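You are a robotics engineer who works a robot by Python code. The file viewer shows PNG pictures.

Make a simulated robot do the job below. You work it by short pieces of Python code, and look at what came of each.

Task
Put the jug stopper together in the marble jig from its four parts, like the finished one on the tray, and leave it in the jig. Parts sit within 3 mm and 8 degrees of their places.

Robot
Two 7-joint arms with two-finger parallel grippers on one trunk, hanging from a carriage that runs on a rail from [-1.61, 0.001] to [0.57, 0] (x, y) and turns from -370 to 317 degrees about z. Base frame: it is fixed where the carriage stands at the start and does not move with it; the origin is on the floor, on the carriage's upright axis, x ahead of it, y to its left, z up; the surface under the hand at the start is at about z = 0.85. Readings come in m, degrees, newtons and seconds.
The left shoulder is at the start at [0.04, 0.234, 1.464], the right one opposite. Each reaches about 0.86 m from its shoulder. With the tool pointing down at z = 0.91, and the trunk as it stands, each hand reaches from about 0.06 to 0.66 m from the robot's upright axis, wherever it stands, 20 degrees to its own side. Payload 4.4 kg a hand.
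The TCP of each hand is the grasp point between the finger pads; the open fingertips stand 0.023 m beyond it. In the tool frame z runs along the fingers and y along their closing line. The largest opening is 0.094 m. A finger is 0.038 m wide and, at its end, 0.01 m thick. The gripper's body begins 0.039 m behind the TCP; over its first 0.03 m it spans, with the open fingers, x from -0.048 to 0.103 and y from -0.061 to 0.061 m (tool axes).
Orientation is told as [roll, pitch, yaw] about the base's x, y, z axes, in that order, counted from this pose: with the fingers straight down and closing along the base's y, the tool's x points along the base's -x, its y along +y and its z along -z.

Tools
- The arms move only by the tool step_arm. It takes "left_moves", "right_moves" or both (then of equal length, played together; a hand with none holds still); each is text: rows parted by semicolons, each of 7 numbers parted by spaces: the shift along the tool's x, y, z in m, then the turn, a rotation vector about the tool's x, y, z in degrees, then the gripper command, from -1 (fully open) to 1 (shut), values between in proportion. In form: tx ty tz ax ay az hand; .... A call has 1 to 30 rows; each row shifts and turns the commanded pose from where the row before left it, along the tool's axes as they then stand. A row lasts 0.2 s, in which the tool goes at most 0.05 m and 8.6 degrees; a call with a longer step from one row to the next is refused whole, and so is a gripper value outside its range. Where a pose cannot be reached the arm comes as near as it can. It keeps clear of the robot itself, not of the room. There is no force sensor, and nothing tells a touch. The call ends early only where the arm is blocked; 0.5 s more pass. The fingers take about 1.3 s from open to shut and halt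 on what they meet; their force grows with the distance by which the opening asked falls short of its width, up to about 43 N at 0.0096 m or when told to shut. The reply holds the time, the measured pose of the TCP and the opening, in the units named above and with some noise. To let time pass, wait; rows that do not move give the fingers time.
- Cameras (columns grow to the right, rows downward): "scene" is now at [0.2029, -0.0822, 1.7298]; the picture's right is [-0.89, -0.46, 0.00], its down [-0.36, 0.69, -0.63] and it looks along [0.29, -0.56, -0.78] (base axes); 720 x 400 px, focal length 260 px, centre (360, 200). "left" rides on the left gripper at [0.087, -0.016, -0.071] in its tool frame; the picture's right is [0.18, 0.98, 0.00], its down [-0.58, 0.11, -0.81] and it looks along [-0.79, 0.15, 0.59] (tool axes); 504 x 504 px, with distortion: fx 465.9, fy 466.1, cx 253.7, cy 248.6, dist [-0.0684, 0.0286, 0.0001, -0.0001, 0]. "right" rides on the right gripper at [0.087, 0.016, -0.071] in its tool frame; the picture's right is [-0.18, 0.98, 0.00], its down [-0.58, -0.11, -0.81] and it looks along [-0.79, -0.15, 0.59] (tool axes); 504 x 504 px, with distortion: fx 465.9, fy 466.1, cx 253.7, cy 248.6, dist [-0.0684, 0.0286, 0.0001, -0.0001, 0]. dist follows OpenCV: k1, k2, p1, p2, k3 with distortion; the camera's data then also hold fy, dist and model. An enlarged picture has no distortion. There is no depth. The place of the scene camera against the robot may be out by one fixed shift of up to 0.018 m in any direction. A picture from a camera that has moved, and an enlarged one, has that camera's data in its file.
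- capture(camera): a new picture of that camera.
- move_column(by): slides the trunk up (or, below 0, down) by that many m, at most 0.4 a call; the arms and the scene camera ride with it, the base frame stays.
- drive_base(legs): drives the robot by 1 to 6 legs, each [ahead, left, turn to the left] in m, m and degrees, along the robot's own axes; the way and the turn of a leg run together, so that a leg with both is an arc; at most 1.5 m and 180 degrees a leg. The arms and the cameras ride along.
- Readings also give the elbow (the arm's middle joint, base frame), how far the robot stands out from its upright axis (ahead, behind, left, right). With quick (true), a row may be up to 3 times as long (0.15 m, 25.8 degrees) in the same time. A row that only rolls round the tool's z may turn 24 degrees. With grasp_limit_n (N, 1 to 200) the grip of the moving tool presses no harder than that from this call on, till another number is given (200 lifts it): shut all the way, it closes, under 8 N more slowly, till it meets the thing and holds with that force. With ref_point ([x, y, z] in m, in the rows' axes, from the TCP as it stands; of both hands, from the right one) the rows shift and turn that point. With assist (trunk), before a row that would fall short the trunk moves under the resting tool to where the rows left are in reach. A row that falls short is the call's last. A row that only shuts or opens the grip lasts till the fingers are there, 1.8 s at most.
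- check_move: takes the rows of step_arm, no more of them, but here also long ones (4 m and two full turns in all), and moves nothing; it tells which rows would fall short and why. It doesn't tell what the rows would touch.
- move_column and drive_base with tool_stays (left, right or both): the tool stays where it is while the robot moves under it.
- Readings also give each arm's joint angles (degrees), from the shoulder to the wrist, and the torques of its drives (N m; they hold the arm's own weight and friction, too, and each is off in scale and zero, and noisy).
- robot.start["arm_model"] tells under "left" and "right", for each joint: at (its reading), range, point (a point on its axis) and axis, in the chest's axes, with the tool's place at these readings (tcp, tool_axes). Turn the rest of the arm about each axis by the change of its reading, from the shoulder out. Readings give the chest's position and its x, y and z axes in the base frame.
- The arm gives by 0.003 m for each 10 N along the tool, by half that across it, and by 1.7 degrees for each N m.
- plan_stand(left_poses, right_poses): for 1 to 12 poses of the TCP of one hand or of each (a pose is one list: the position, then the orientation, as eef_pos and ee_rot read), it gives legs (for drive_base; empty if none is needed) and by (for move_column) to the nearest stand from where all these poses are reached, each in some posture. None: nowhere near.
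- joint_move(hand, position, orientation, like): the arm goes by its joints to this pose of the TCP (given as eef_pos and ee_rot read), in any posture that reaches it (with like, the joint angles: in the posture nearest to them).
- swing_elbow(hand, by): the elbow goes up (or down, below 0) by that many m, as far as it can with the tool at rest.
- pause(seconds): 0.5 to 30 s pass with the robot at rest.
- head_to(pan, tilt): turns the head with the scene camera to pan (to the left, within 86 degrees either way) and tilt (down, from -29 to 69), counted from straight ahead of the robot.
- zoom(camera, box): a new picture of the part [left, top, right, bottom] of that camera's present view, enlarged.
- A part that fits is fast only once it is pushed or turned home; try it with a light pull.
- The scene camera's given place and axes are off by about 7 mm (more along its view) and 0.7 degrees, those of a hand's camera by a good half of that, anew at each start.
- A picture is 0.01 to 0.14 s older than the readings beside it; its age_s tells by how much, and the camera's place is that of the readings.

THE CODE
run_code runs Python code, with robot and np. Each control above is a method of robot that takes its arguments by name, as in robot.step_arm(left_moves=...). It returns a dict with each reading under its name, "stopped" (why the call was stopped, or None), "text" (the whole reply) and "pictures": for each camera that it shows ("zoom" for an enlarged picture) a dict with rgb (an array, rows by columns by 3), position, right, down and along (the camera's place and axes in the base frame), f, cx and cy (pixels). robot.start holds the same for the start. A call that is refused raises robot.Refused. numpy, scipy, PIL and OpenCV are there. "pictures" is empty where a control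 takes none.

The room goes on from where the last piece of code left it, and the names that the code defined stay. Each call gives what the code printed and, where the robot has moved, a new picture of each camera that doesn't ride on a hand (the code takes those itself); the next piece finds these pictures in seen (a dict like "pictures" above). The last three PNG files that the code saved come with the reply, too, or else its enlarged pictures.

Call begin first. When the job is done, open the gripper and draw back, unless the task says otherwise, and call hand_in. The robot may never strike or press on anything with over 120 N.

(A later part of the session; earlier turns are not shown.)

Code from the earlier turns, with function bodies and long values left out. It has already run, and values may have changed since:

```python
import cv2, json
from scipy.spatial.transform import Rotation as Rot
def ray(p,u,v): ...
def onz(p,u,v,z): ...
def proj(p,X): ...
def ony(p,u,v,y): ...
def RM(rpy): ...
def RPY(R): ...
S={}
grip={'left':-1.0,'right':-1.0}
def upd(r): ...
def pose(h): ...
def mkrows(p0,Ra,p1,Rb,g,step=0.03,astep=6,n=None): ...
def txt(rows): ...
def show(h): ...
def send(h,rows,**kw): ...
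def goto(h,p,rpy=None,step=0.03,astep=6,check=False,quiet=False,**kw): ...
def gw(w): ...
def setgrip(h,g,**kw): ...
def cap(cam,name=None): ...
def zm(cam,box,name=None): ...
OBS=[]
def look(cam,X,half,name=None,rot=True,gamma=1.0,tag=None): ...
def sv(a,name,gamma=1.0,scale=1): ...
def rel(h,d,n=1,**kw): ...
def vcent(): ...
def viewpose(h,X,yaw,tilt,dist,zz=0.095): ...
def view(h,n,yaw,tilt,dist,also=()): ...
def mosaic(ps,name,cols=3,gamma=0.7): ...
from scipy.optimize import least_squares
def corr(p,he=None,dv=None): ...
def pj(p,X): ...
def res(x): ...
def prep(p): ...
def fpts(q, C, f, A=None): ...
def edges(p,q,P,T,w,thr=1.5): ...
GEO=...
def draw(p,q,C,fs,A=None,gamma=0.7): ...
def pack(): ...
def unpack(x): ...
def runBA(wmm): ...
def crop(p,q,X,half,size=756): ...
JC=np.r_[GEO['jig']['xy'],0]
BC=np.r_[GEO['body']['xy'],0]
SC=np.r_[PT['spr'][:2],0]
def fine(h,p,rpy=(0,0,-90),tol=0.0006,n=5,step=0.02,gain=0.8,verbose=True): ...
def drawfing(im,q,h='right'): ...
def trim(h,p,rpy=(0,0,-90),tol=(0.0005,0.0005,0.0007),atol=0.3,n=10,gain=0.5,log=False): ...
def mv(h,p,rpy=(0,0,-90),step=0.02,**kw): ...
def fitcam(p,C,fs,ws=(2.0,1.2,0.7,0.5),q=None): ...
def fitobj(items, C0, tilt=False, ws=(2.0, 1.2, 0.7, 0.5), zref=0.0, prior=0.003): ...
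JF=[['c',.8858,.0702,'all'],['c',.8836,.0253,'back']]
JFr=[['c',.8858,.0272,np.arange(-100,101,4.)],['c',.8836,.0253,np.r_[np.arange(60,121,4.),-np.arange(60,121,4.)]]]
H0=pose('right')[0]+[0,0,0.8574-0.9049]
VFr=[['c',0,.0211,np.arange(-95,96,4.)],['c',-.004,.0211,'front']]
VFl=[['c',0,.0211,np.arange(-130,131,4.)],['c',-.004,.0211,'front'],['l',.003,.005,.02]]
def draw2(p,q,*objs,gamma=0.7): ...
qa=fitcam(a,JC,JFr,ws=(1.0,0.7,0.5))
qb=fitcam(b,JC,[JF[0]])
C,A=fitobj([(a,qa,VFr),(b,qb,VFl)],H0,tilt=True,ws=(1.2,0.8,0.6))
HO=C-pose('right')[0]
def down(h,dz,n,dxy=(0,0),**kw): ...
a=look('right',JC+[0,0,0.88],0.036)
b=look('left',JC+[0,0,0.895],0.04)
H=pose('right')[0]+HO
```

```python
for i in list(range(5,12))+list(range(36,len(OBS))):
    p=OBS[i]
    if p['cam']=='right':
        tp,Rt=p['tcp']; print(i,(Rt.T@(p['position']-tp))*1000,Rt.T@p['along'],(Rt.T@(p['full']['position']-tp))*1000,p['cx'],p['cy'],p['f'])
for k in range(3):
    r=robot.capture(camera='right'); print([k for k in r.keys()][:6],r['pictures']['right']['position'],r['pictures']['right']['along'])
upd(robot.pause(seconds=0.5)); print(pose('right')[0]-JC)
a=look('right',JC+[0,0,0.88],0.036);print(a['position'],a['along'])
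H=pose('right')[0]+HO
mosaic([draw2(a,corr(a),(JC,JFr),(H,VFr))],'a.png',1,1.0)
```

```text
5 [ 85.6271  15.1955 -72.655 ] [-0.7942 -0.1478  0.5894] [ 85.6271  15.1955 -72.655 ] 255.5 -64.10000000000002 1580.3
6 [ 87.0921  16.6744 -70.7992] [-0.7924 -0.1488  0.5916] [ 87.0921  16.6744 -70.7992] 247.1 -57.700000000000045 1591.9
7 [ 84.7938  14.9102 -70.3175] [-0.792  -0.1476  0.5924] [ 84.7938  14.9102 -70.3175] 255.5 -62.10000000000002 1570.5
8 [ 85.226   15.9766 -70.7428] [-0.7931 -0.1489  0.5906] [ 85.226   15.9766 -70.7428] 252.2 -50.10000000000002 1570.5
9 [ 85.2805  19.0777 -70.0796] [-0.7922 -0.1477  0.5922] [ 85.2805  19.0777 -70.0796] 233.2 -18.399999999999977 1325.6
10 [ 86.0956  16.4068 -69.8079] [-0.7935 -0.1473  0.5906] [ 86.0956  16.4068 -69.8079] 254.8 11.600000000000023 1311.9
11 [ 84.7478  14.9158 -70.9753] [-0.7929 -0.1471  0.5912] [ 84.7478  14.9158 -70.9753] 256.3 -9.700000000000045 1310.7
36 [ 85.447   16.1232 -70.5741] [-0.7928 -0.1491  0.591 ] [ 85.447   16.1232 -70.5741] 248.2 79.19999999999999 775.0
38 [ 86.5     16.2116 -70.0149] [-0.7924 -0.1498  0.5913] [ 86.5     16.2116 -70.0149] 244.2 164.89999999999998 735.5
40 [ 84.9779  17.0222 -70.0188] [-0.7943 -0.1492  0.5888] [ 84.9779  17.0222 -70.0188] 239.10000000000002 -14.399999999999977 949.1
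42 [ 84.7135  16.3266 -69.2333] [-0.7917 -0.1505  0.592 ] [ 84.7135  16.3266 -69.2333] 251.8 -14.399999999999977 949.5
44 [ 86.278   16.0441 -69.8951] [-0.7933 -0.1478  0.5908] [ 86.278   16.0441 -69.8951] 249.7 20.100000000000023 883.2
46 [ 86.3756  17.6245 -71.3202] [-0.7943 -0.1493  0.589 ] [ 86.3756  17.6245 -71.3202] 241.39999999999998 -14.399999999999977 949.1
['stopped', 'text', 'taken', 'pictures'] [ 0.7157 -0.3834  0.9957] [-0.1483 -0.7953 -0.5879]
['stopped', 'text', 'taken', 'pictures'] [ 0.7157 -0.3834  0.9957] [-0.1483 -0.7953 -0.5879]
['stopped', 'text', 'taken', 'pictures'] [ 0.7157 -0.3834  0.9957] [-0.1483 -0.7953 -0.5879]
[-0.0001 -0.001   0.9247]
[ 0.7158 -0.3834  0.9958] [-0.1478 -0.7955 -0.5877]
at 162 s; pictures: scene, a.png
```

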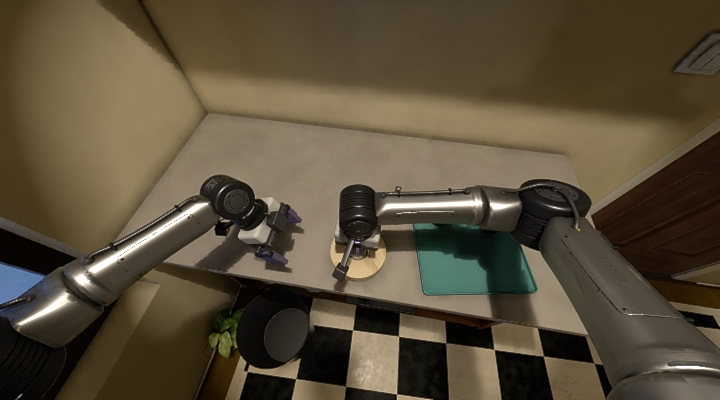

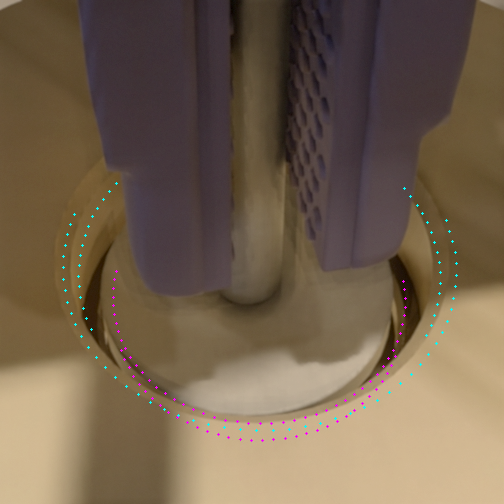

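```python
def strip(b,name=None): return b['rgb']
b0=look('left',JC+[0,0,0.895],0.03)
down('right',0.004,3)
b1=look('left',JC+[0,0,0.895],0.03)
down('right',0.003,3)
b2=look('left',JC+[0,0,0.895],0.03)
a=look('right',JC+[0,0,0.88],0.036)
mosaic([b0,b1,b2,a],'a.png',2,0.8)
```

```text
tcp-jig mm [ 0.24 -1.  ] z 0.9205 [0.1, -0.1, -90.0] w 0.0089 tq [19.45, 0.89, 7.96, 2.45, -0.1, -0.02, 0.0]
tcp-jig mm [ 0.34 -1.6 ] z 0.9177 [0.1, -0.1, -90.0] w 0.0089 tq [19.34, 2.28, 7.73, 2.21, 0.02, -0.18, -0.08]
at 164 s; pictures: scene, a.png
```

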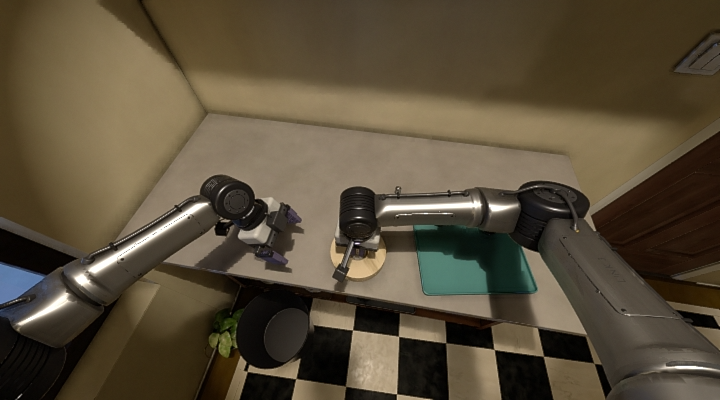

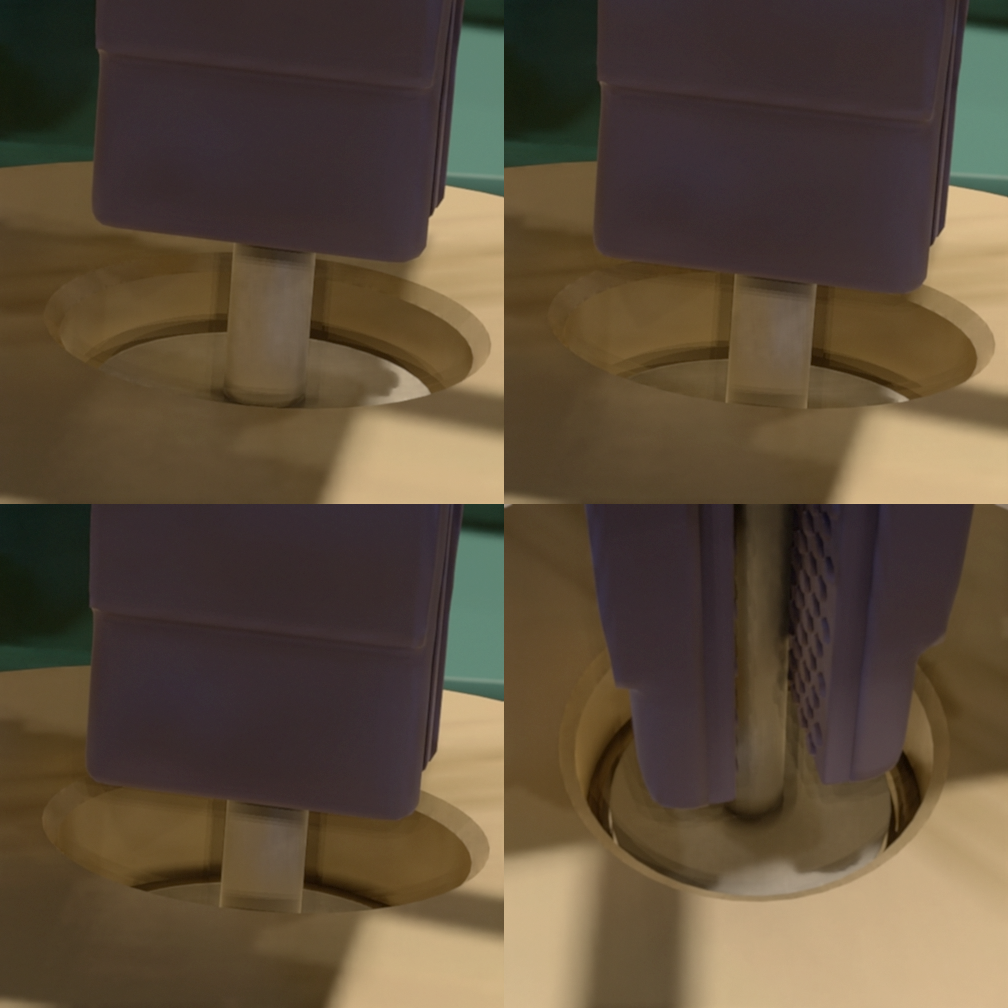

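```python
def shift(p,q,box):
    # shift of picture patch (x0,y0,x1,y1) from p to q, in px, corrected for zoom centre
    x0,y0,x1,y1=box; A=prep(p).astype(np.float32)[y0:y1,x0:x1]; B=prep(q).astype(np.float32)
    m=cv2.matchTemplate(B,A,cv2.TM_CCOEFF_NORMED); _,mx,_,(x,y)=cv2.minMaxLoc(m)
    def sp(a,b,c): return 0.5*(a-c)/(a-2*b+c)
    dx=sp(*m[y,x-1:x+2]) if 0<x<m.shape[1]-1 else 0; dy=sp(*m[y-1:y+2,x]) if 0<y<m.shape[0]-1 else 0
    return np.array([x+dx-x0-(q['cx']-p['cx']),y+dy-y0-(q['cy']-p['cy'])]),mx
sc=0.27/b2['f']*1000
print(shift(b0,b1,(85,40,430,235))[0]*sc,shift(b1,b2,(85,60,430,260))[0]*sc)
down('right',0.001,1); b3=look('left',JC+[0,0,0.895],0.03); print(shift(b2,b3,(80,90,430,290))[0]*sc)
down('right',0.001,1); b4=look('left',JC+[0,0,0.895],0.03); print(shift(b3,b4,(80,90,430,290))[0]*sc)
mosaic([b3,b4],'a.png',2,0.8)
```

```text
[-0.2734  3.2944] [-0.1249  2.3735]
tcp-jig mm [ 0.24 -1.7 ] z 0.9177 [0.2, -0.1, -90.0] w 0.0089 tq [18.5, 1.2, 7.18, 1.84, -0.2, -0.11, -0.04]
[-0.0612 -0.1222]
tcp-jig mm [ 0.24 -1.7 ] z 0.9176 [0.2, -0.1, -90.0] w 0.0089 tq [17.45, 2.92, 6.71, 1.62, -0.39, -0.22, -0.12]
[-0.0145  0.1014]
at 165 s; pictures: scene, a.png
```

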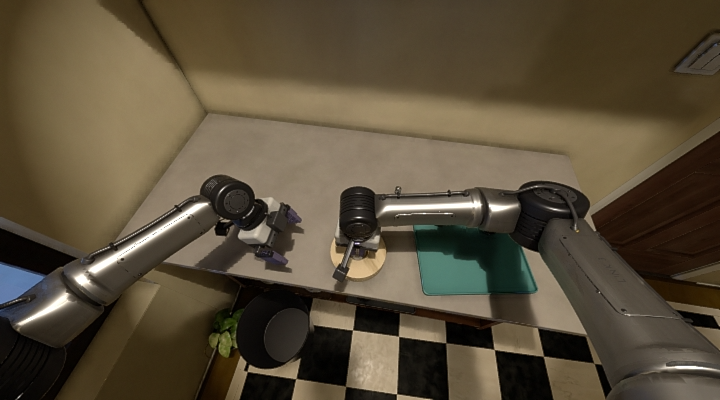

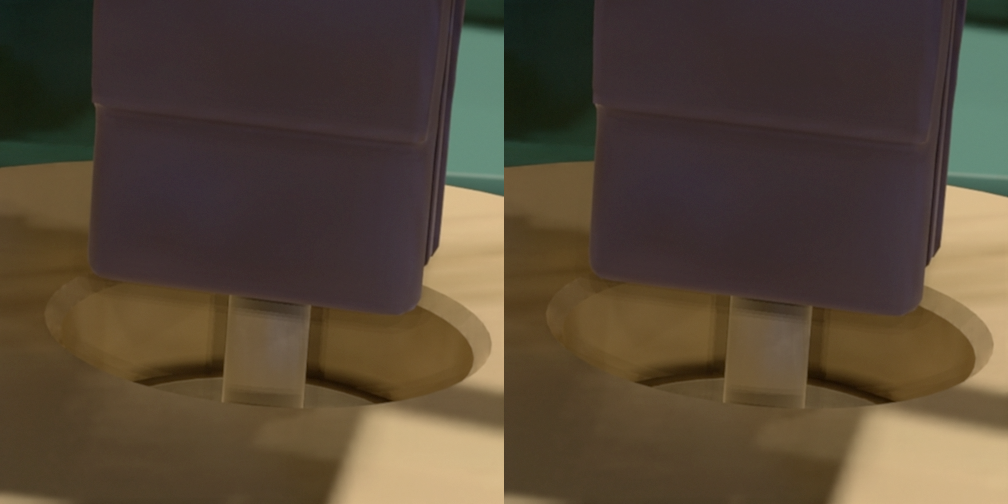

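```python
down('right',-0.0012,1)
setgrip('right',gw(0.04))
down('right',-0.055,5)
a=look('right',JC+[0,0,0.895],0.05); b=look('left',JC+[0,0,0.905],0.035); bw=look('left',JC+[0,0,0.895],0.075)
VJ=JC+[0,0,0.870]
STEM=[['l',.022,.005,.055],['c',.0591,.0038,'all']]
qa=fitcam(a,JC,[['c',.8858,.0272,'nb'],['c',.8836,.0253,np.r_[np.arange(60,161,4.),-np.arange(60,161,4.)]]]); qb=fitcam(b,JC,[['c',.8858,.0272,'all'],['c',.8836,.0253,'back']]); qw=fitcam(bw,JC,[JF[0]])
print(qa['d'],qb['d'],qw['d'])
qb=corr(b); qb['position']=qb['position']+qw['d']
C,A=fitobj([(a,qa,STEM+[['c',0,.0211,np.r_[np.arange(70,151,4.),-np.arange(70,151,4.)]]]),(b,qb,STEM)],VJ,tilt=True,ws=(1,0.7,0.5))
print((C-JC)*1000,A[:,2],'top',(C+A@[0,0,.0591]-JC)*1000)
mosaic([draw2(a,qa,(JC,JFr),(C,STEM,A)),draw2(b,qb,(JC,JF),(C,STEM,A))],'a.png',2,1.0)
```

```text
tcp-jig mm [ 0.14 -1.8 ] z 0.9177 [0.2, -0.1, -90.0] w 0.0089 tq [19.22, 1.5, 6.83, 1.77, -0.03, -0.13, 0.0]
right pos [ 0.6995 -0.4699  0.9167] rot [0.1, -0.1, -90.0] w 0.0401 q [62.4, 32.6, -83.9, 103.1, 65.2, -86.4, 99.5] elb [0.3729, -0.495, 1.1127]
tcp-jig mm [ 0.14 -0.9 ] z 0.9718 [0.1, -0.1, -90.1] w 0.0401 tq [20.46, 1.06, 8.27, 2.53, 0.03, -0.08, -0.04]
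[0.0006 0.0021 0.0004] [ 0.0005  0.0003 -0.0002] [0.0013 0.0002 0.0002]
[  0.405    0.0037 870.9692] [ 0.0013 -0.0032  1.    ] top [  0.4822  -0.1842 930.0689]
at 168 s; pictures: scene, a.png
```

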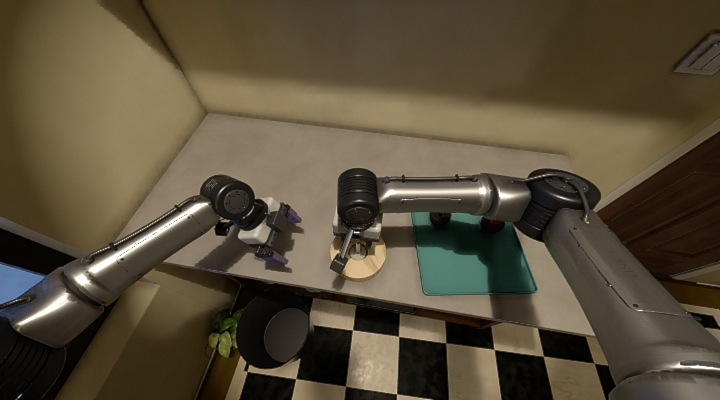

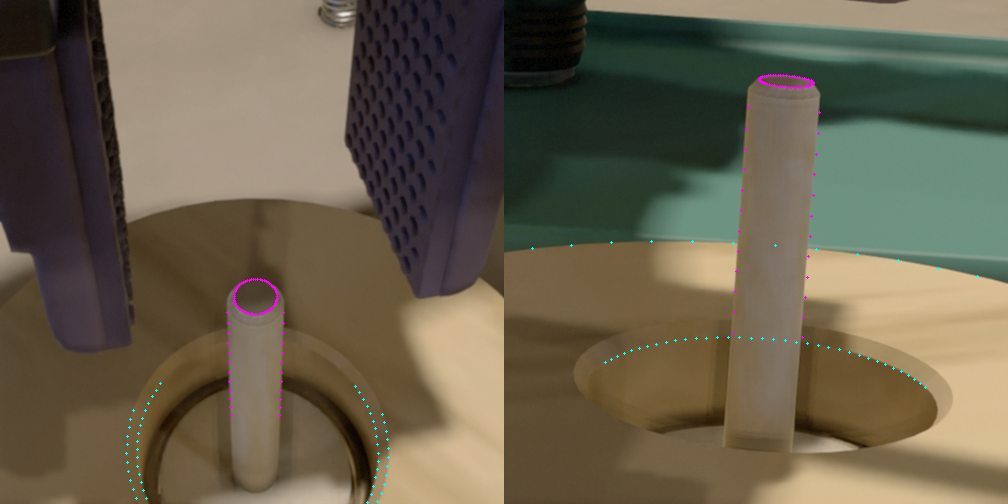

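```python
goto('right',JC+[0,0,1.0],[0,0,-90],quiet=True)
grip['right']=gw(0.082)
mv('right',BC+[0,0,0.99],step=0.03,n=1)
mv('right',BC+[0,0,0.925],step=0.015,n=3,tol=(.001,.001,.0015))
down('right',pose('right')[0][2]-0.897,4)
print((pose('right')[0]-BC)*1000)
a=look('right',BC+[0,0,0.88],0.05); b=look('left',BC+[0,0,0.88],0.045)
mosaic([drawfing(draw2(a,corr(a),(BC,GEO['body']['f'])),corr(a)),drawfing(draw2(b,corr(b),(BC,GEO['body']['f'])),corr(b))],'a.png',2,1.0)
```

```text
right err mm [-1.5984  0.8145  0.6   ] [-0.3, -0.4, -90.1] w 0.0824 it 1
right err mm [-0.8984  0.6145 -0.3   ] [0.2, -0.2, -89.4] w 0.0824 it 3
tcp-jig mm [-205.86 -141.6 ] z 0.8968 [0.2, -0.2, -89.4] w 0.0824 tq [17.31, 6.62, 8.02, 1.94, -0.11, -0.13, 0.0]
[  0.1016   1.1145 896.8   ]
at 176 s; pictures: scene, a.png
```

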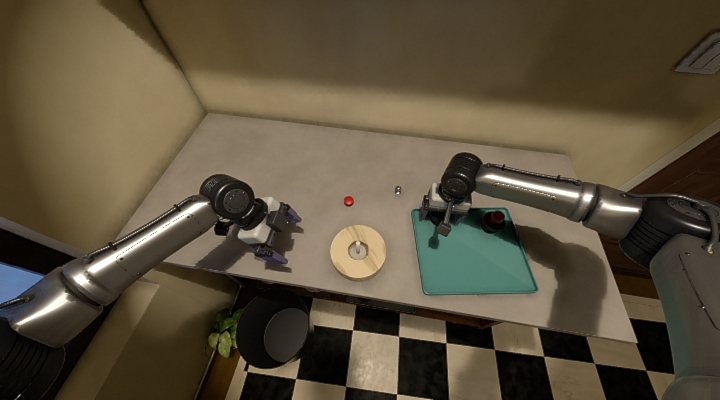

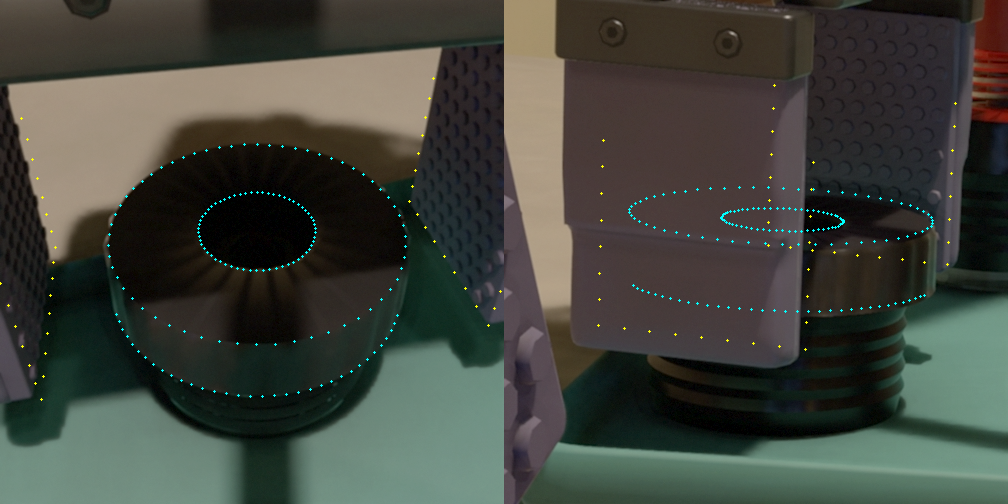

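```python
setgrip('right',1.0,grasp_limit_n=15)
upd(robot.pause(seconds=0.5)); show('right')
zg=pose('right')[0][2]
a=look('right',BC+[0,0,0.88],0.045)
down('right',-0.02,4)
down('right',-0.09,4)
a2=look('right',pose('right')[0]+[0,0,-0.017],0.045)
goto('right',JC+[0,0,1.0],[0,0,-90],step=0.025)
b=look('left',JC+[0,0,0.95],0.045)
mosaic([draw2(a,corr(a),(BC,GEO['body']['f'])),a2,b],'a.png',3,0.8)
```

```text
right pos [ 0.4925 -0.6115  0.8976] rot [-0.2, -0.2, -89.9] w 0.0572 q [58.7, 58.2, -79.6, 96.3, 71.5, -75.7, 68.4] elb [0.2142, -0.4688, 1.151]
right pos [ 0.4927 -0.6116  0.8976] rot [-0.2, -0.2, -89.9] w 0.0572 q [58.7, 58.2, -79.6, 96.3, 71.5, -75.8, 68.4] elb [0.2142, -0.4688, 1.151]
tcp-jig mm [-207.16 -142.7 ] z 0.9171 [-0.2, -0.2, -89.9] w 0.0572 tq [17.71, 6.42, 8.51, 1.61, 0.01, -0.2, 0.01]
tcp-jig mm [-205.46 -141.4 ] z 1.006 [-0.2, -0.2, -89.9] w 0.0572 tq [17.35, 5.36, 8.65, 1.16, 0.02, -0.13, -0.05]
right pos [ 0.6975 -0.4695  1.0017] rot [0.0, 0.0, -90.0] w 0.0572 q [68.8, 34.0, -79.6, 108.8, 72.7, -93.8, 102.1] elb [0.3726, -0.5066, 1.1515]
at 184 s; pictures: scene, a.png
```

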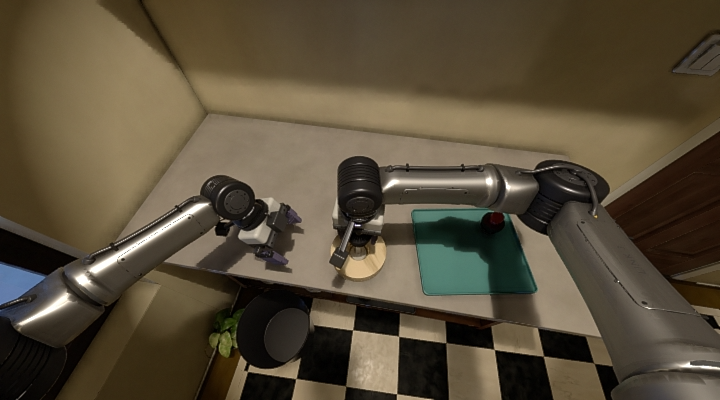

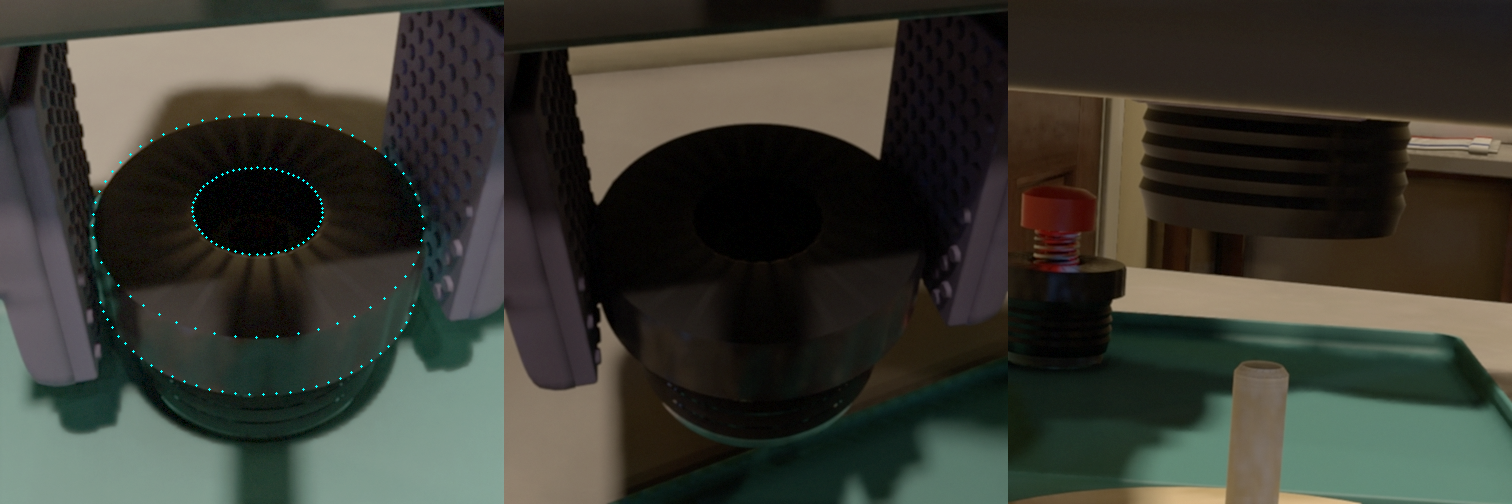

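```python
SJ=np.array([JC[0]+0.00045,JC[1]-0.0001,0.0])  # stem axis
p=pose('right')[0]
down('right',p[2]-0.980,5,dxy=(0.0008,0.0003))
a=look('right',JC+[0,0,0.93],0.055); b=look('left',JC+[0,0,0.935],0.035)
BT=pose('right')[0]+[0,0,0.8887-zg]
BFr=[['c',0,.0279,'all'],['c',-.0008,.0112,'all'],['c',-.012,.0289,'front']]
BFl=[['c',-.0354,.0218,'front'],['l',-.030,.0242,-.016]]
STr=[['l',.874,.005,.900]]; STl=[['l',.900,.005,.926],['c',.930,.0038,'all']]
mosaic([draw2(a,corr(a),(SJ,STr),(BT,BFr),(JC,JFr),gamma=0.55),draw2(b,corr(b),(SJ,STl),(BT,BFl),gamma=0.55)],'a.png',2,1.0)
```

```text
tcp-jig mm [-1.16 -0.4 ] z 0.9804 [0.1, 0.0, -90.0] w 0.0572 tq [20.2, 0.9, 8.16, 1.97, -0.13, 0.0, -0.06]
at 185 s; pictures: scene, a.png
```

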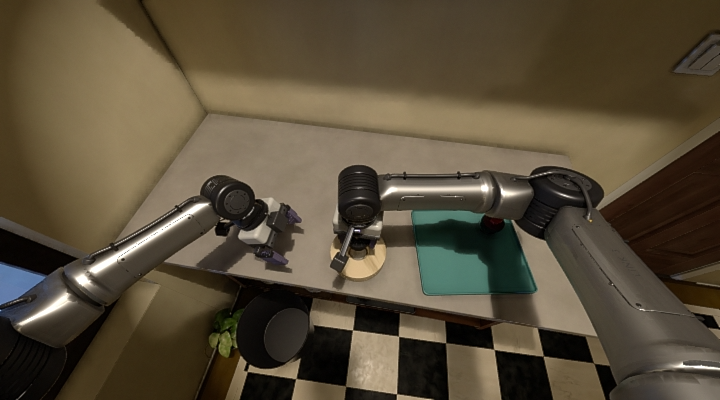

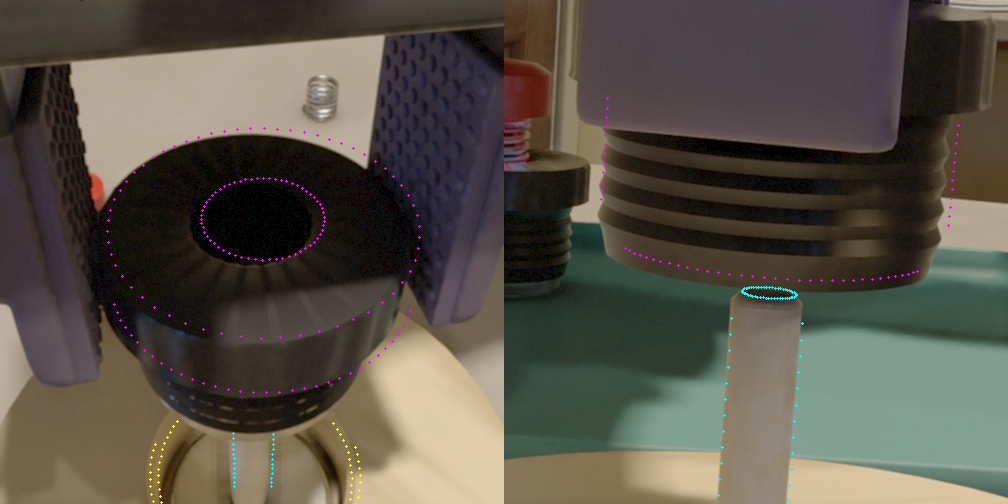

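```python
BFl=[['c',-.0354,.0228,np.arange(-80,81,4.)],['l',-.0345,.023,-.032]]
BFr=[['c',0,.0279,np.r_[np.arange(125,236,4.),np.arange(-60,61,4.)]],['c',-.0008,.0112,'all'],['c',-.0354,.0228,np.arange(-50,51,4.)]]
JFr2=[['c',.8836,.0253,np.r_[np.arange(70,121,3.),-np.arange(70,121,3.)]]]
def meas_body(show=True):
    a=look('right',JC+[0,0,0.925],0.06); b=look('left',JC+[0,0,0.935],0.035)
    qa=fitcam(a,SJ,STr+[['c',.8836,.0253,np.r_[np.arange(70,121,3.),-np.arange(70,121,3.)]]],ws=(1.5,1.0,0.7)); qb=fitcam(b,SJ,STl,ws=(1,0.6,0.4))
    BT=pose('right')[0]+[0.0008,0,0.8887-zg-0.0005]
    C,A=fitobj([(a,qa,BFr),(b,qb,BFl)],BT,tilt=False,ws=(2,1.2,0.8,0.6))
    print('cam d',qa['d']*1000,qb['d']*1000,'body-stem mm',(C-SJ)[:2]*1000,'bottom z',C[2]-.0354,'body-tcp',(C-pose('right')[0])*1000)
    mosaic([draw2(a,qa,(SJ,STr),(C,BFr),(SJ,JFr2),gamma=0.55),draw2(b,qb,(SJ,STl),(C,BFl),gamma=0.55)],'a.png',2,1.0)
    return C
C=meas_body()
```

```text
cam d [-0.9045  0.6267  0.4635] [6.5651 1.2303 1.2919] body-stem mm [-0.4875 -0.4525] bottom z 0.9347798247010146 body-tcp [  1.1237  -0.1563 -10.2202]
at 185 s; pictures: a.png
```

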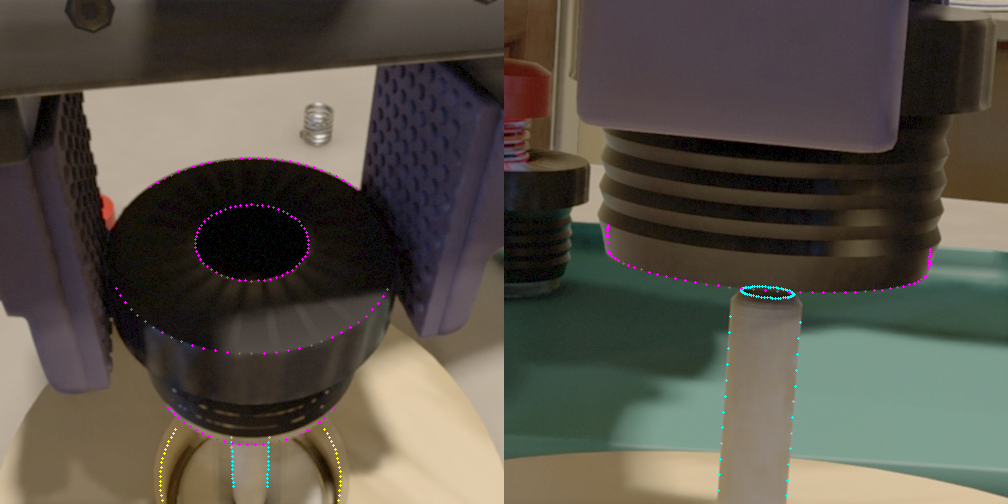

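```python
def fitcam(p,C,fs,ws=(2.0,1.2,0.7,0.5),q=None):
    q=corr(p) if q is None else dict(q); pos0=q['position'].copy(); d=np.zeros(3)
    v=C+[0,0,fs[0][1]]-pos0; sc=(v@q['along'])/q['f']; v=v/np.linalg.norm(v); Bm=np.eye(3)-0.9*np.outer(v,v)
    for w in ws:
        q['position']=pos0+Bm@d
        ds=[edges(p,q,*fpts(q,C,f),max(3,round(w*1e-3/sc))) for f in fs]
        def rs(x):
            q['position']=pos0+Bm@x
            return np.concatenate([x/0.003]+[(((pj(q,fpts(q,C,f)[0])-e)*n).sum(1)*sc/0.00015)[ok] for f,(e,n,ok) in zip(fs,ds)])
        d=least_squares(rs,d,loss='cauchy',x_scale=1e-3).x
    q['position']=pos0+Bm@d; q['d']=Bm@d; return q
C=meas_body()
down('right',0.003,2,dxy=tuple(-(C-SJ)[:2]))
C=meas_body()
```

```text
cam d [-0.9798  0.3632  0.1042] [ 0.1     0.2571 -0.1093] body-stem mm [-0.536  -0.5086] bottom z 0.9347040690531798 body-tcp [  1.0753  -0.2124 -10.2959]
tcp-jig mm [ 1.04 -0.1 ] z 0.9769 [0.1, 0.0, -90.0] w 0.0572 tq [20.08, 1.08, 8.35, 1.8, -0.07, -0.02, -0.04]
cam d [ 0.3067  0.8838 -0.3356] [ 0.4687  0.4228 -1.6523] body-stem mm [ 0.9142 -0.0101] bottom z 0.9324439673795013 body-tcp [ 0.3255 -0.0139 -9.056 ]
at 186 s; pictures: scene, a.png
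```

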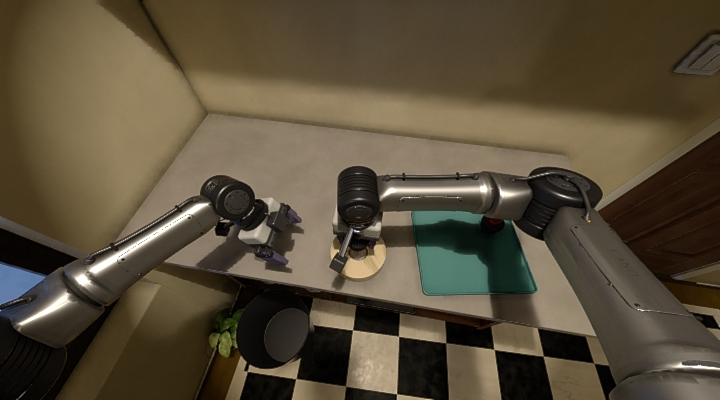

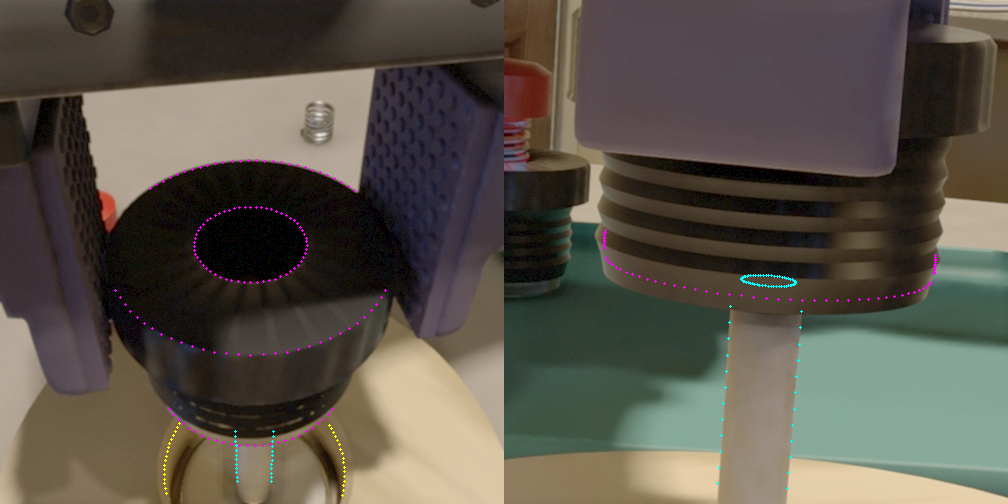

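```python
bref=[o for o in OBS if o['cam']=='left'][-2]
qref=fitcam(bref,SJ,STl,ws=(1,0.6,0.4)); print(qref['d'])
def lq(b):
    q=dict(b)
    for k in('position','right','down','along'): q[k]=qref[k]
    return q
def meas_body(show=True):
    a=look('right',JC+[0,0,0.92],0.06); b=look('left',JC+[0,0,0.925],0.035)
    qa=fitcam(a,SJ,[['l',.874,.005,.888]]+JFr2,ws=(1.5,1.0,0.7)); qb=lq(b)
    BT=pose('right')[0]+[0.0008,0,-0.010]
    C,A=fitobj([(a,qa,BFr[:2]),(b,qb,BFl)],BT,tilt=False,ws=(1.5,1.2,0.8,0.6))
    print('cam d',qa['d']*1000,'body-stem mm',(C-SJ)[:2]*1000,'bottom z',C[2]-.0354,'body-tcp',(C-pose('right')[0])*1000)
    mosaic([draw2(a,qa,(SJ,STr),(C,BFr),(SJ,JFr2),gamma=0.55),draw2(b,qb,(SJ,STl),(C,BFl),gamma=0.55)],'a.png',2,1.0)
    return C
C=meas_body()
down('right',0.001,1,dxy=(-0.0003,0))
C=meas_body()
```

```text
[ 0.0001  0.0003 -0.0001]
cam d [ 0.0309  0.3394 -0.0825] body-stem mm [ 0.5696 -0.8848] bottom z 0.932230624537716 body-tcp [-0.0191 -0.8886 -9.2694]
tcp-jig mm [-0.06 -0.7 ] z 0.9762 [0.1, 0.0, -90.0] w 0.0572 tq [20.22, 1.7, 8.2, 2.42, -0.12, -0.03, -0.05]
cam d [0.4218 0.4679 1.4507] body-stem mm [-0.3073 -0.6562] bottom z 0.9317409437446406 body-tcp [ 0.2039 -0.06   -9.0591]
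at 186 s; pictures: scene, a.png
```

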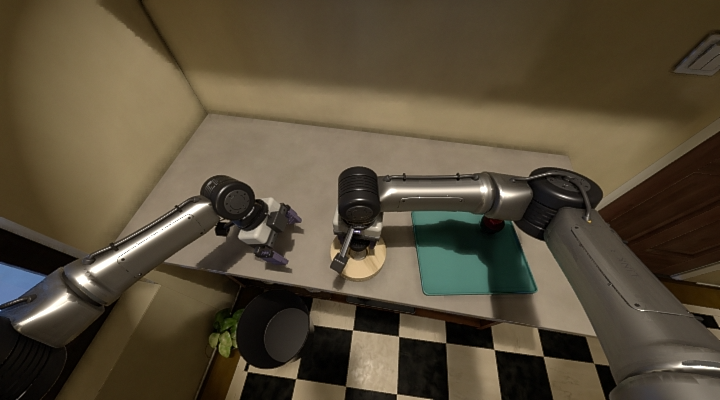

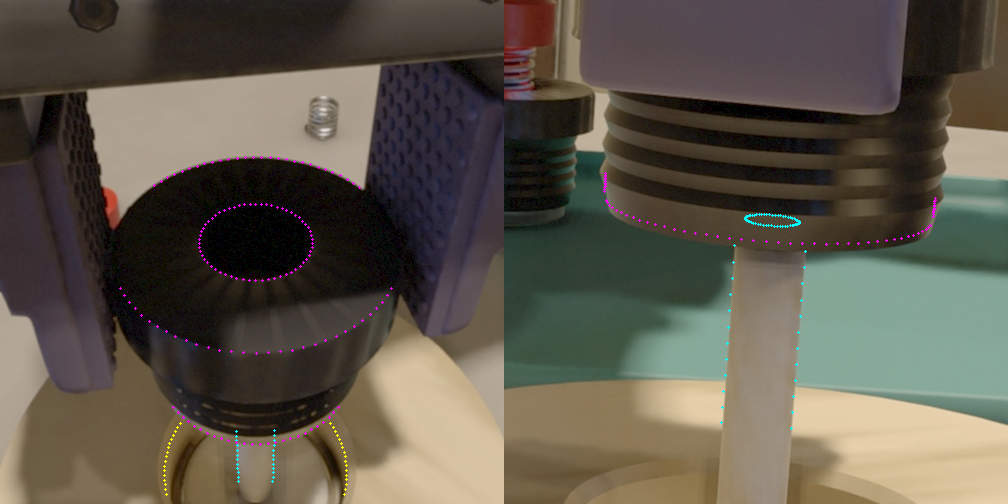

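```python
down('right',0.0025,2,dxy=(0.0,0.0005))
b0=look('left',JC+[0,0,0.915],0.035)
down('right',0.003,2)
b1=look('left',JC+[0,0,0.915],0.035)
print(shift(b0,b1,(60,40,450,250))[0]*0.28/b0['f']*1000)
mosaic([draw2(b0,lq(b0),(SJ,STl),gamma=0.6),draw2(b1,lq(b1),(SJ,STl),gamma=0.6)],'a.png',2,1.0)
```

```text
tcp-jig mm [0.64 1.3 ] z 0.9737 [0.1, 0.0, -90.0] w 0.0572 tq [21.0, 2.12, 8.3, 2.31, 0.06, -0.15, -0.04]
tcp-jig mm [0.64 0.  ] z 0.9718 [0.1, 0.0, -90.0] w 0.0572 tq [19.82, 1.51, 8.12, 2.48, -0.08, -0.1, -0.07]
[-0.5066  2.5388]
at 188 s; pictures: scene, a.png
```

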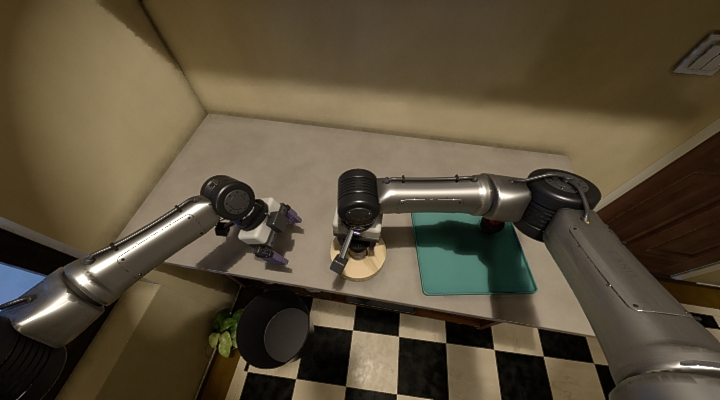

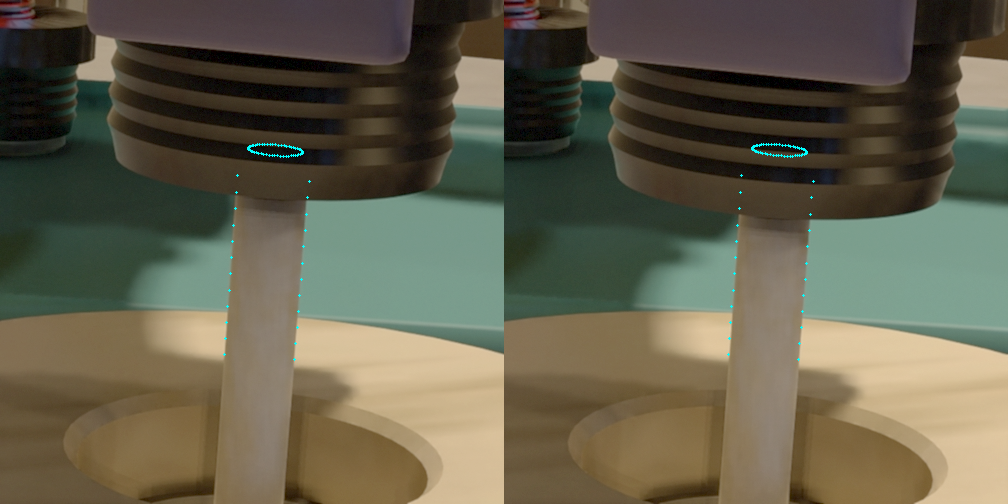

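```python
def guarded(h,ztarget,step=0.005,lag=0.0025):
    z0=pose(h)[0][2]; n=int(np.ceil((z0-ztarget)/step)); d=(z0-ztarget)/n
    for i in range(n):
        down(h,d,2); l=pose(h)[0][2]-(z0-d*(i+1))
        if l>lag: print('lagging',l); return False
    return True
guarded('right',0.940)
b0=look('left',JC+[0,0,0.905],0.04); a=look('right',JC+[0,0,0.915],0.05)
mosaic([a,b0],'a.png',2,0.6)
```

```text
tcp-jig mm [1.04 0.9 ] z 0.9678 [0.1, 0.0, -90.0] w 0.0572 tq [19.59, 0.84, 7.94, 2.13, -0.13, -0.04, -0.05]
tcp-jig mm [0.54 0.1 ] z 0.9626 [0.1, 0.0, -90.0] w 0.0572 tq [20.16, 1.01, 8.12, 2.32, -0.07, -0.04, -0.07]
tcp-jig mm [0.64 0.8 ] z 0.9592 [0.1, 0.0, -90.0] w 0.0572 tq [19.76, 0.71, 8.12, 1.96, -0.16, -0.04, -0.07]
tcp-jig mm [0.84 1.7 ] z 0.9526 [0.1, 0.0, -90.0] w 0.0572 tq [20.0, 1.15, 8.01, 2.01, -0.13, -0.02, -0.01]
tcp-jig mm [0.54 0.7 ] z 0.9475 [0.1, 0.0, -90.0] w 0.0572 tq [19.97, 0.98, 8.19, 2.06, -0.06, -0.02, -0.1]
tcp-jig mm [2.04 0.3 ] z 0.9409 [0.1, 0.0, -90.0] w 0.0572 tq [20.18, 0.75, 8.27, 2.23, -0.1, 0.0, -0.05]
tcp-jig mm [ 0.44 -0.5 ] z 0.9386 [0.1, 0.0, -90.0] w 0.0572 tq [19.89, 0.95, 8.0, 2.58, -0.09, -0.03, -0.03]
at 193 s; pictures: scene, a.png
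```

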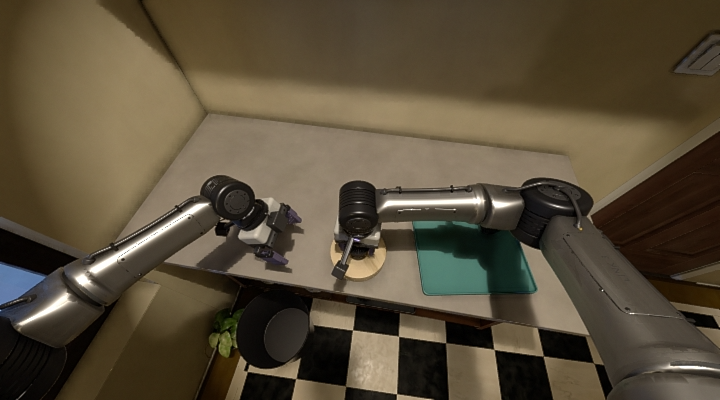

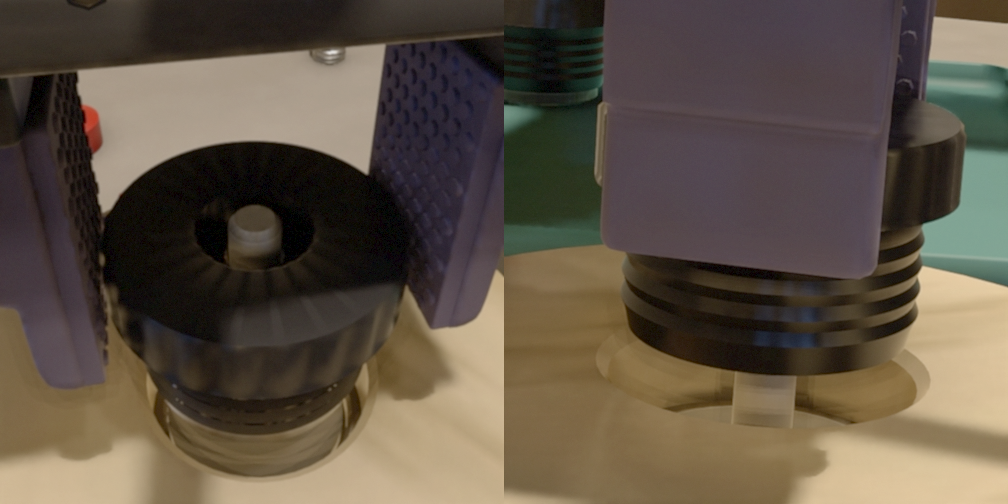

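```python
ok=guarded('right',0.918,step=0.004)
if ok:
    for i in range(4):
        down('right',0.0015,1)
        if S['right_joint torques'][0]<18.2: break
b0=look('left',JC+[0,0,0.905],0.04); a=look('right',JC+[0,0,0.905],0.05)
mosaic([a,b0],'a.png',2,0.6)
```

```text
tcp-jig mm [0.44 1.  ] z 0.9358 [0.1, 0.0, -90.0] w 0.0572 tq [19.45, 1.08, 8.09, 2.04, -0.16, 0.02, -0.08]
tcp-jig mm [ 1.24 -0.3 ] z 0.9318 [0.1, 0.0, -90.0] w 0.0572 tq [20.0, 0.88, 7.95, 2.46, -0.09, -0.02, -0.03]
tcp-jig mm [ 0.54 -0.1 ] z 0.9288 [0.1, 0.0, -90.0] w 0.0572 tq [20.12, 1.08, 8.33, 2.49, -0.12, -0.06, -0.04]
tcp-jig mm [0.14 1.9 ] z 0.9254 [0.1, 0.0, -90.0] w 0.0572 tq [19.8, 0.69, 8.2, 2.4, -0.13, -0.04, -0.01]
tcp-jig mm [-0.46  0.6 ] z 0.922 [0.1, 0.0, -90.0] w 0.0572 tq [19.73, 1.04, 8.06, 2.49, -0.15, 0.02, -0.03]
tcp-jig mm [-0.36  1.  ] z 0.9184 [0.1, 0.0, -90.0] w 0.0572 tq [19.77, 0.78, 7.96, 2.27, -0.06, 0.03, -0.08]
tcp-jig mm [ 0.14 -0.2 ] z 0.9169 [0.1, 0.0, -90.0] w 0.0572 tq [19.57, 1.83, 8.25, 2.22, -0.11, -0.02, -0.09]
tcp-jig mm [ 0.14 -0.2 ] z 0.9165 [0.1, 0.0, -90.0] w 0.0572 tq [18.74, 1.34, 7.39, 1.56, -0.12, -0.12, -0.05]
tcp-jig mm [ 0.14 -0.4 ] z 0.9164 [0.1, 0.0, -90.0] w 0.0572 tq [16.57, 1.45, 6.18, 0.45, -0.4, 0.15, -0.06]
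at 199 s; pictures: scene, a.png
```

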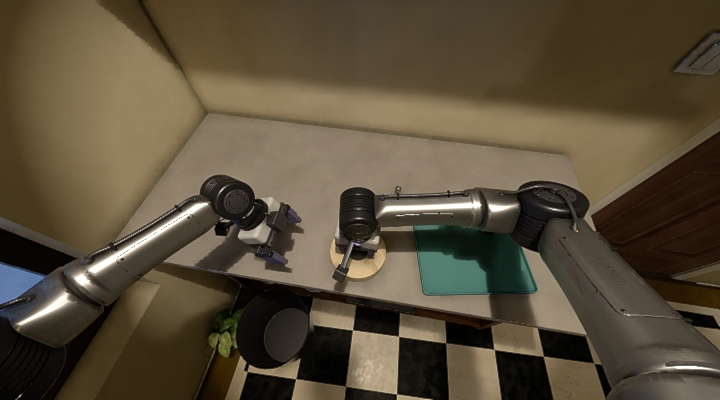

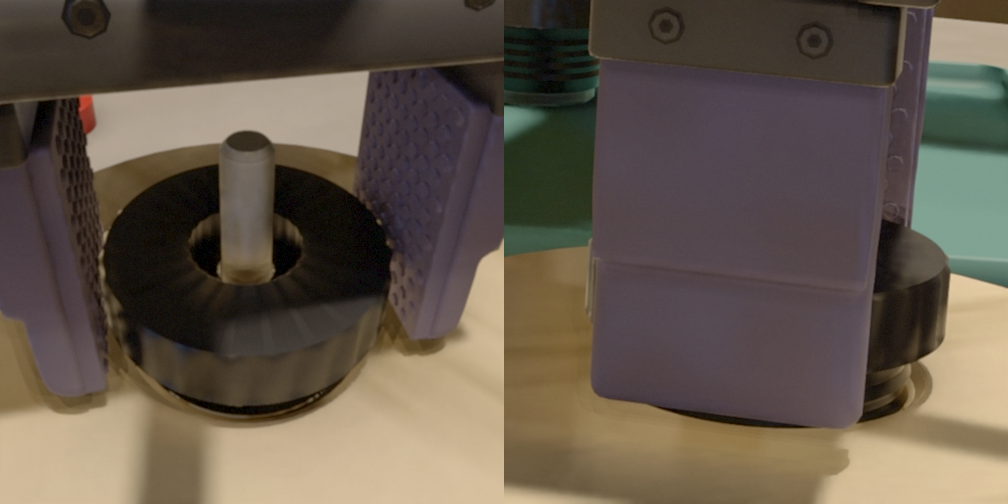

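```python
down('right',-0.0022,1)
setgrip('right',gw(0.08))
down('right',-0.06,5)
a=look('right',JC+[0,0,0.91],0.045); b=look('left',JC+[0,0,0.912],0.035)
STl2=[['l',.910,.005,.926],['c',.930,.0038,'all']]
qb=lq(b); qa=fitcam(a,SJ,STl2,ws=(2,1,0.6,0.4))
BF=[['c',0,.0279,'nb'],['c',-.012,.0289,'front']]
C,A=fitobj([(a,qa,BF),(b,qb,BF)],SJ+[0,0,0.9065],tilt=True,ws=(1.2,0.8,0.5))
print('body top',(C-SJ)*1000,A[:,2])
mosaic([draw2(a,qa,(SJ,STl2),(C,BF,A),gamma=0.55),draw2(b,qb,(SJ,STl2),(C,BF,A),gamma=0.55)],'a.png',2,1.0)
```

```text
tcp-jig mm [ 0.24 -0.4 ] z 0.9165 [0.0, -0.1, -90.0] w 0.0572 tq [18.69, 1.75, 7.28, 2.7, 0.07, -0.15, 0.04]
right pos [ 0.7    -0.4689  0.9152] rot [0.1, 0.2, -90.0] w 0.08 q [62.5, 32.4, -84.1, 102.8, 65.8, -86.1, 99.4] elb [0.3782, -0.4951, 1.11]
tcp-jig mm [1.54 1.5 ] z 0.976 [0.1, 0.2, -90.0] w 0.08 tq [20.41, 1.82, 8.51, 2.25, 0.04, -0.13, -0.03]
body top [  0.2415   0.6841 906.794 ] [ 0.0016 -0.0009  1.    ]
at 202 s; pictures: scene, a.png
```

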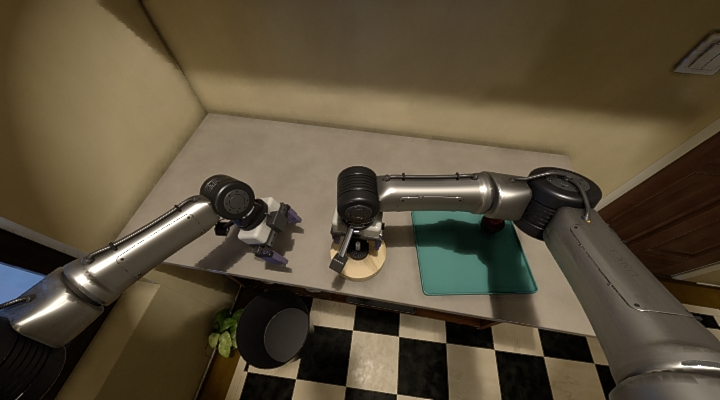

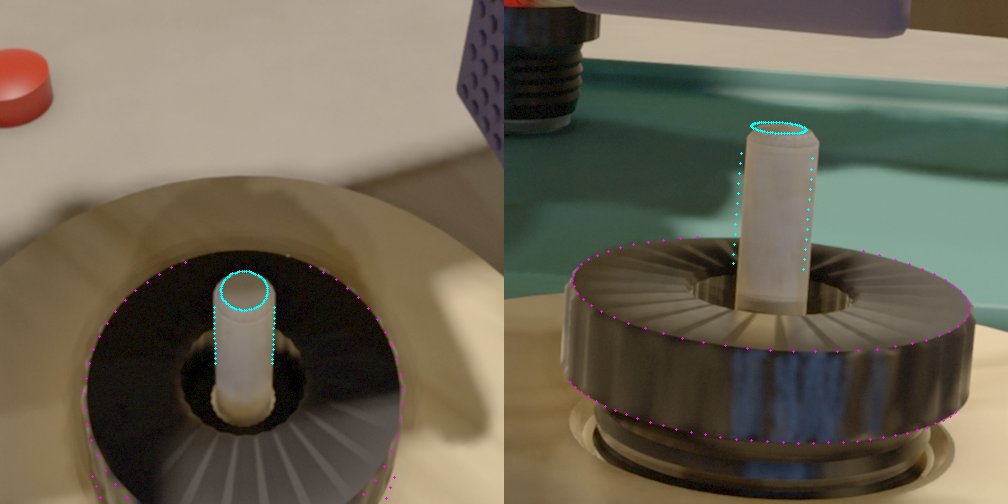

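```python
C2,_=fitobj([(a,corr(a),[['l',-.02,.005,-.004],['c',0,.0038,'all']])],SJ+[0,0,.93])
SJ[1]+=0.0006
goto('right',JC+[0,0,1.0],[0,0,-90],quiet=True)
grip['right']=gw(0.045)
mv('right',SC+[0,0,0.99],step=0.03,n=0)
mv('right',SC+[0,0,0.91],step=0.015,n=2,tol=(.001,.001,.0015))
SF=[['c',.8695,.0092,'all'],['l',.851,.0094,.868],['c',.849,.0092,'front']]
a=look('right',SC+[0,0,0.87],0.04); b=look('left',SC+[0,0,0.87],0.04)
mosaic([drawfing(draw2(a,corr(a),(SC,SF)),corr(a)),drawfing(draw2(b,lq(b),(SC,SF)),lq(b))],'a.png',2,1.0)
```

```text
right err mm [ 0.9925 -1.972  -0.3   ] [0.0, 0.3, -89.8] w 0.05 it 0
right err mm [ 1.4925 -0.172  -0.4   ] [0.0, -0.2, -89.9] w 0.0474 it 2
at 209 s; pictures: scene, a.png
```

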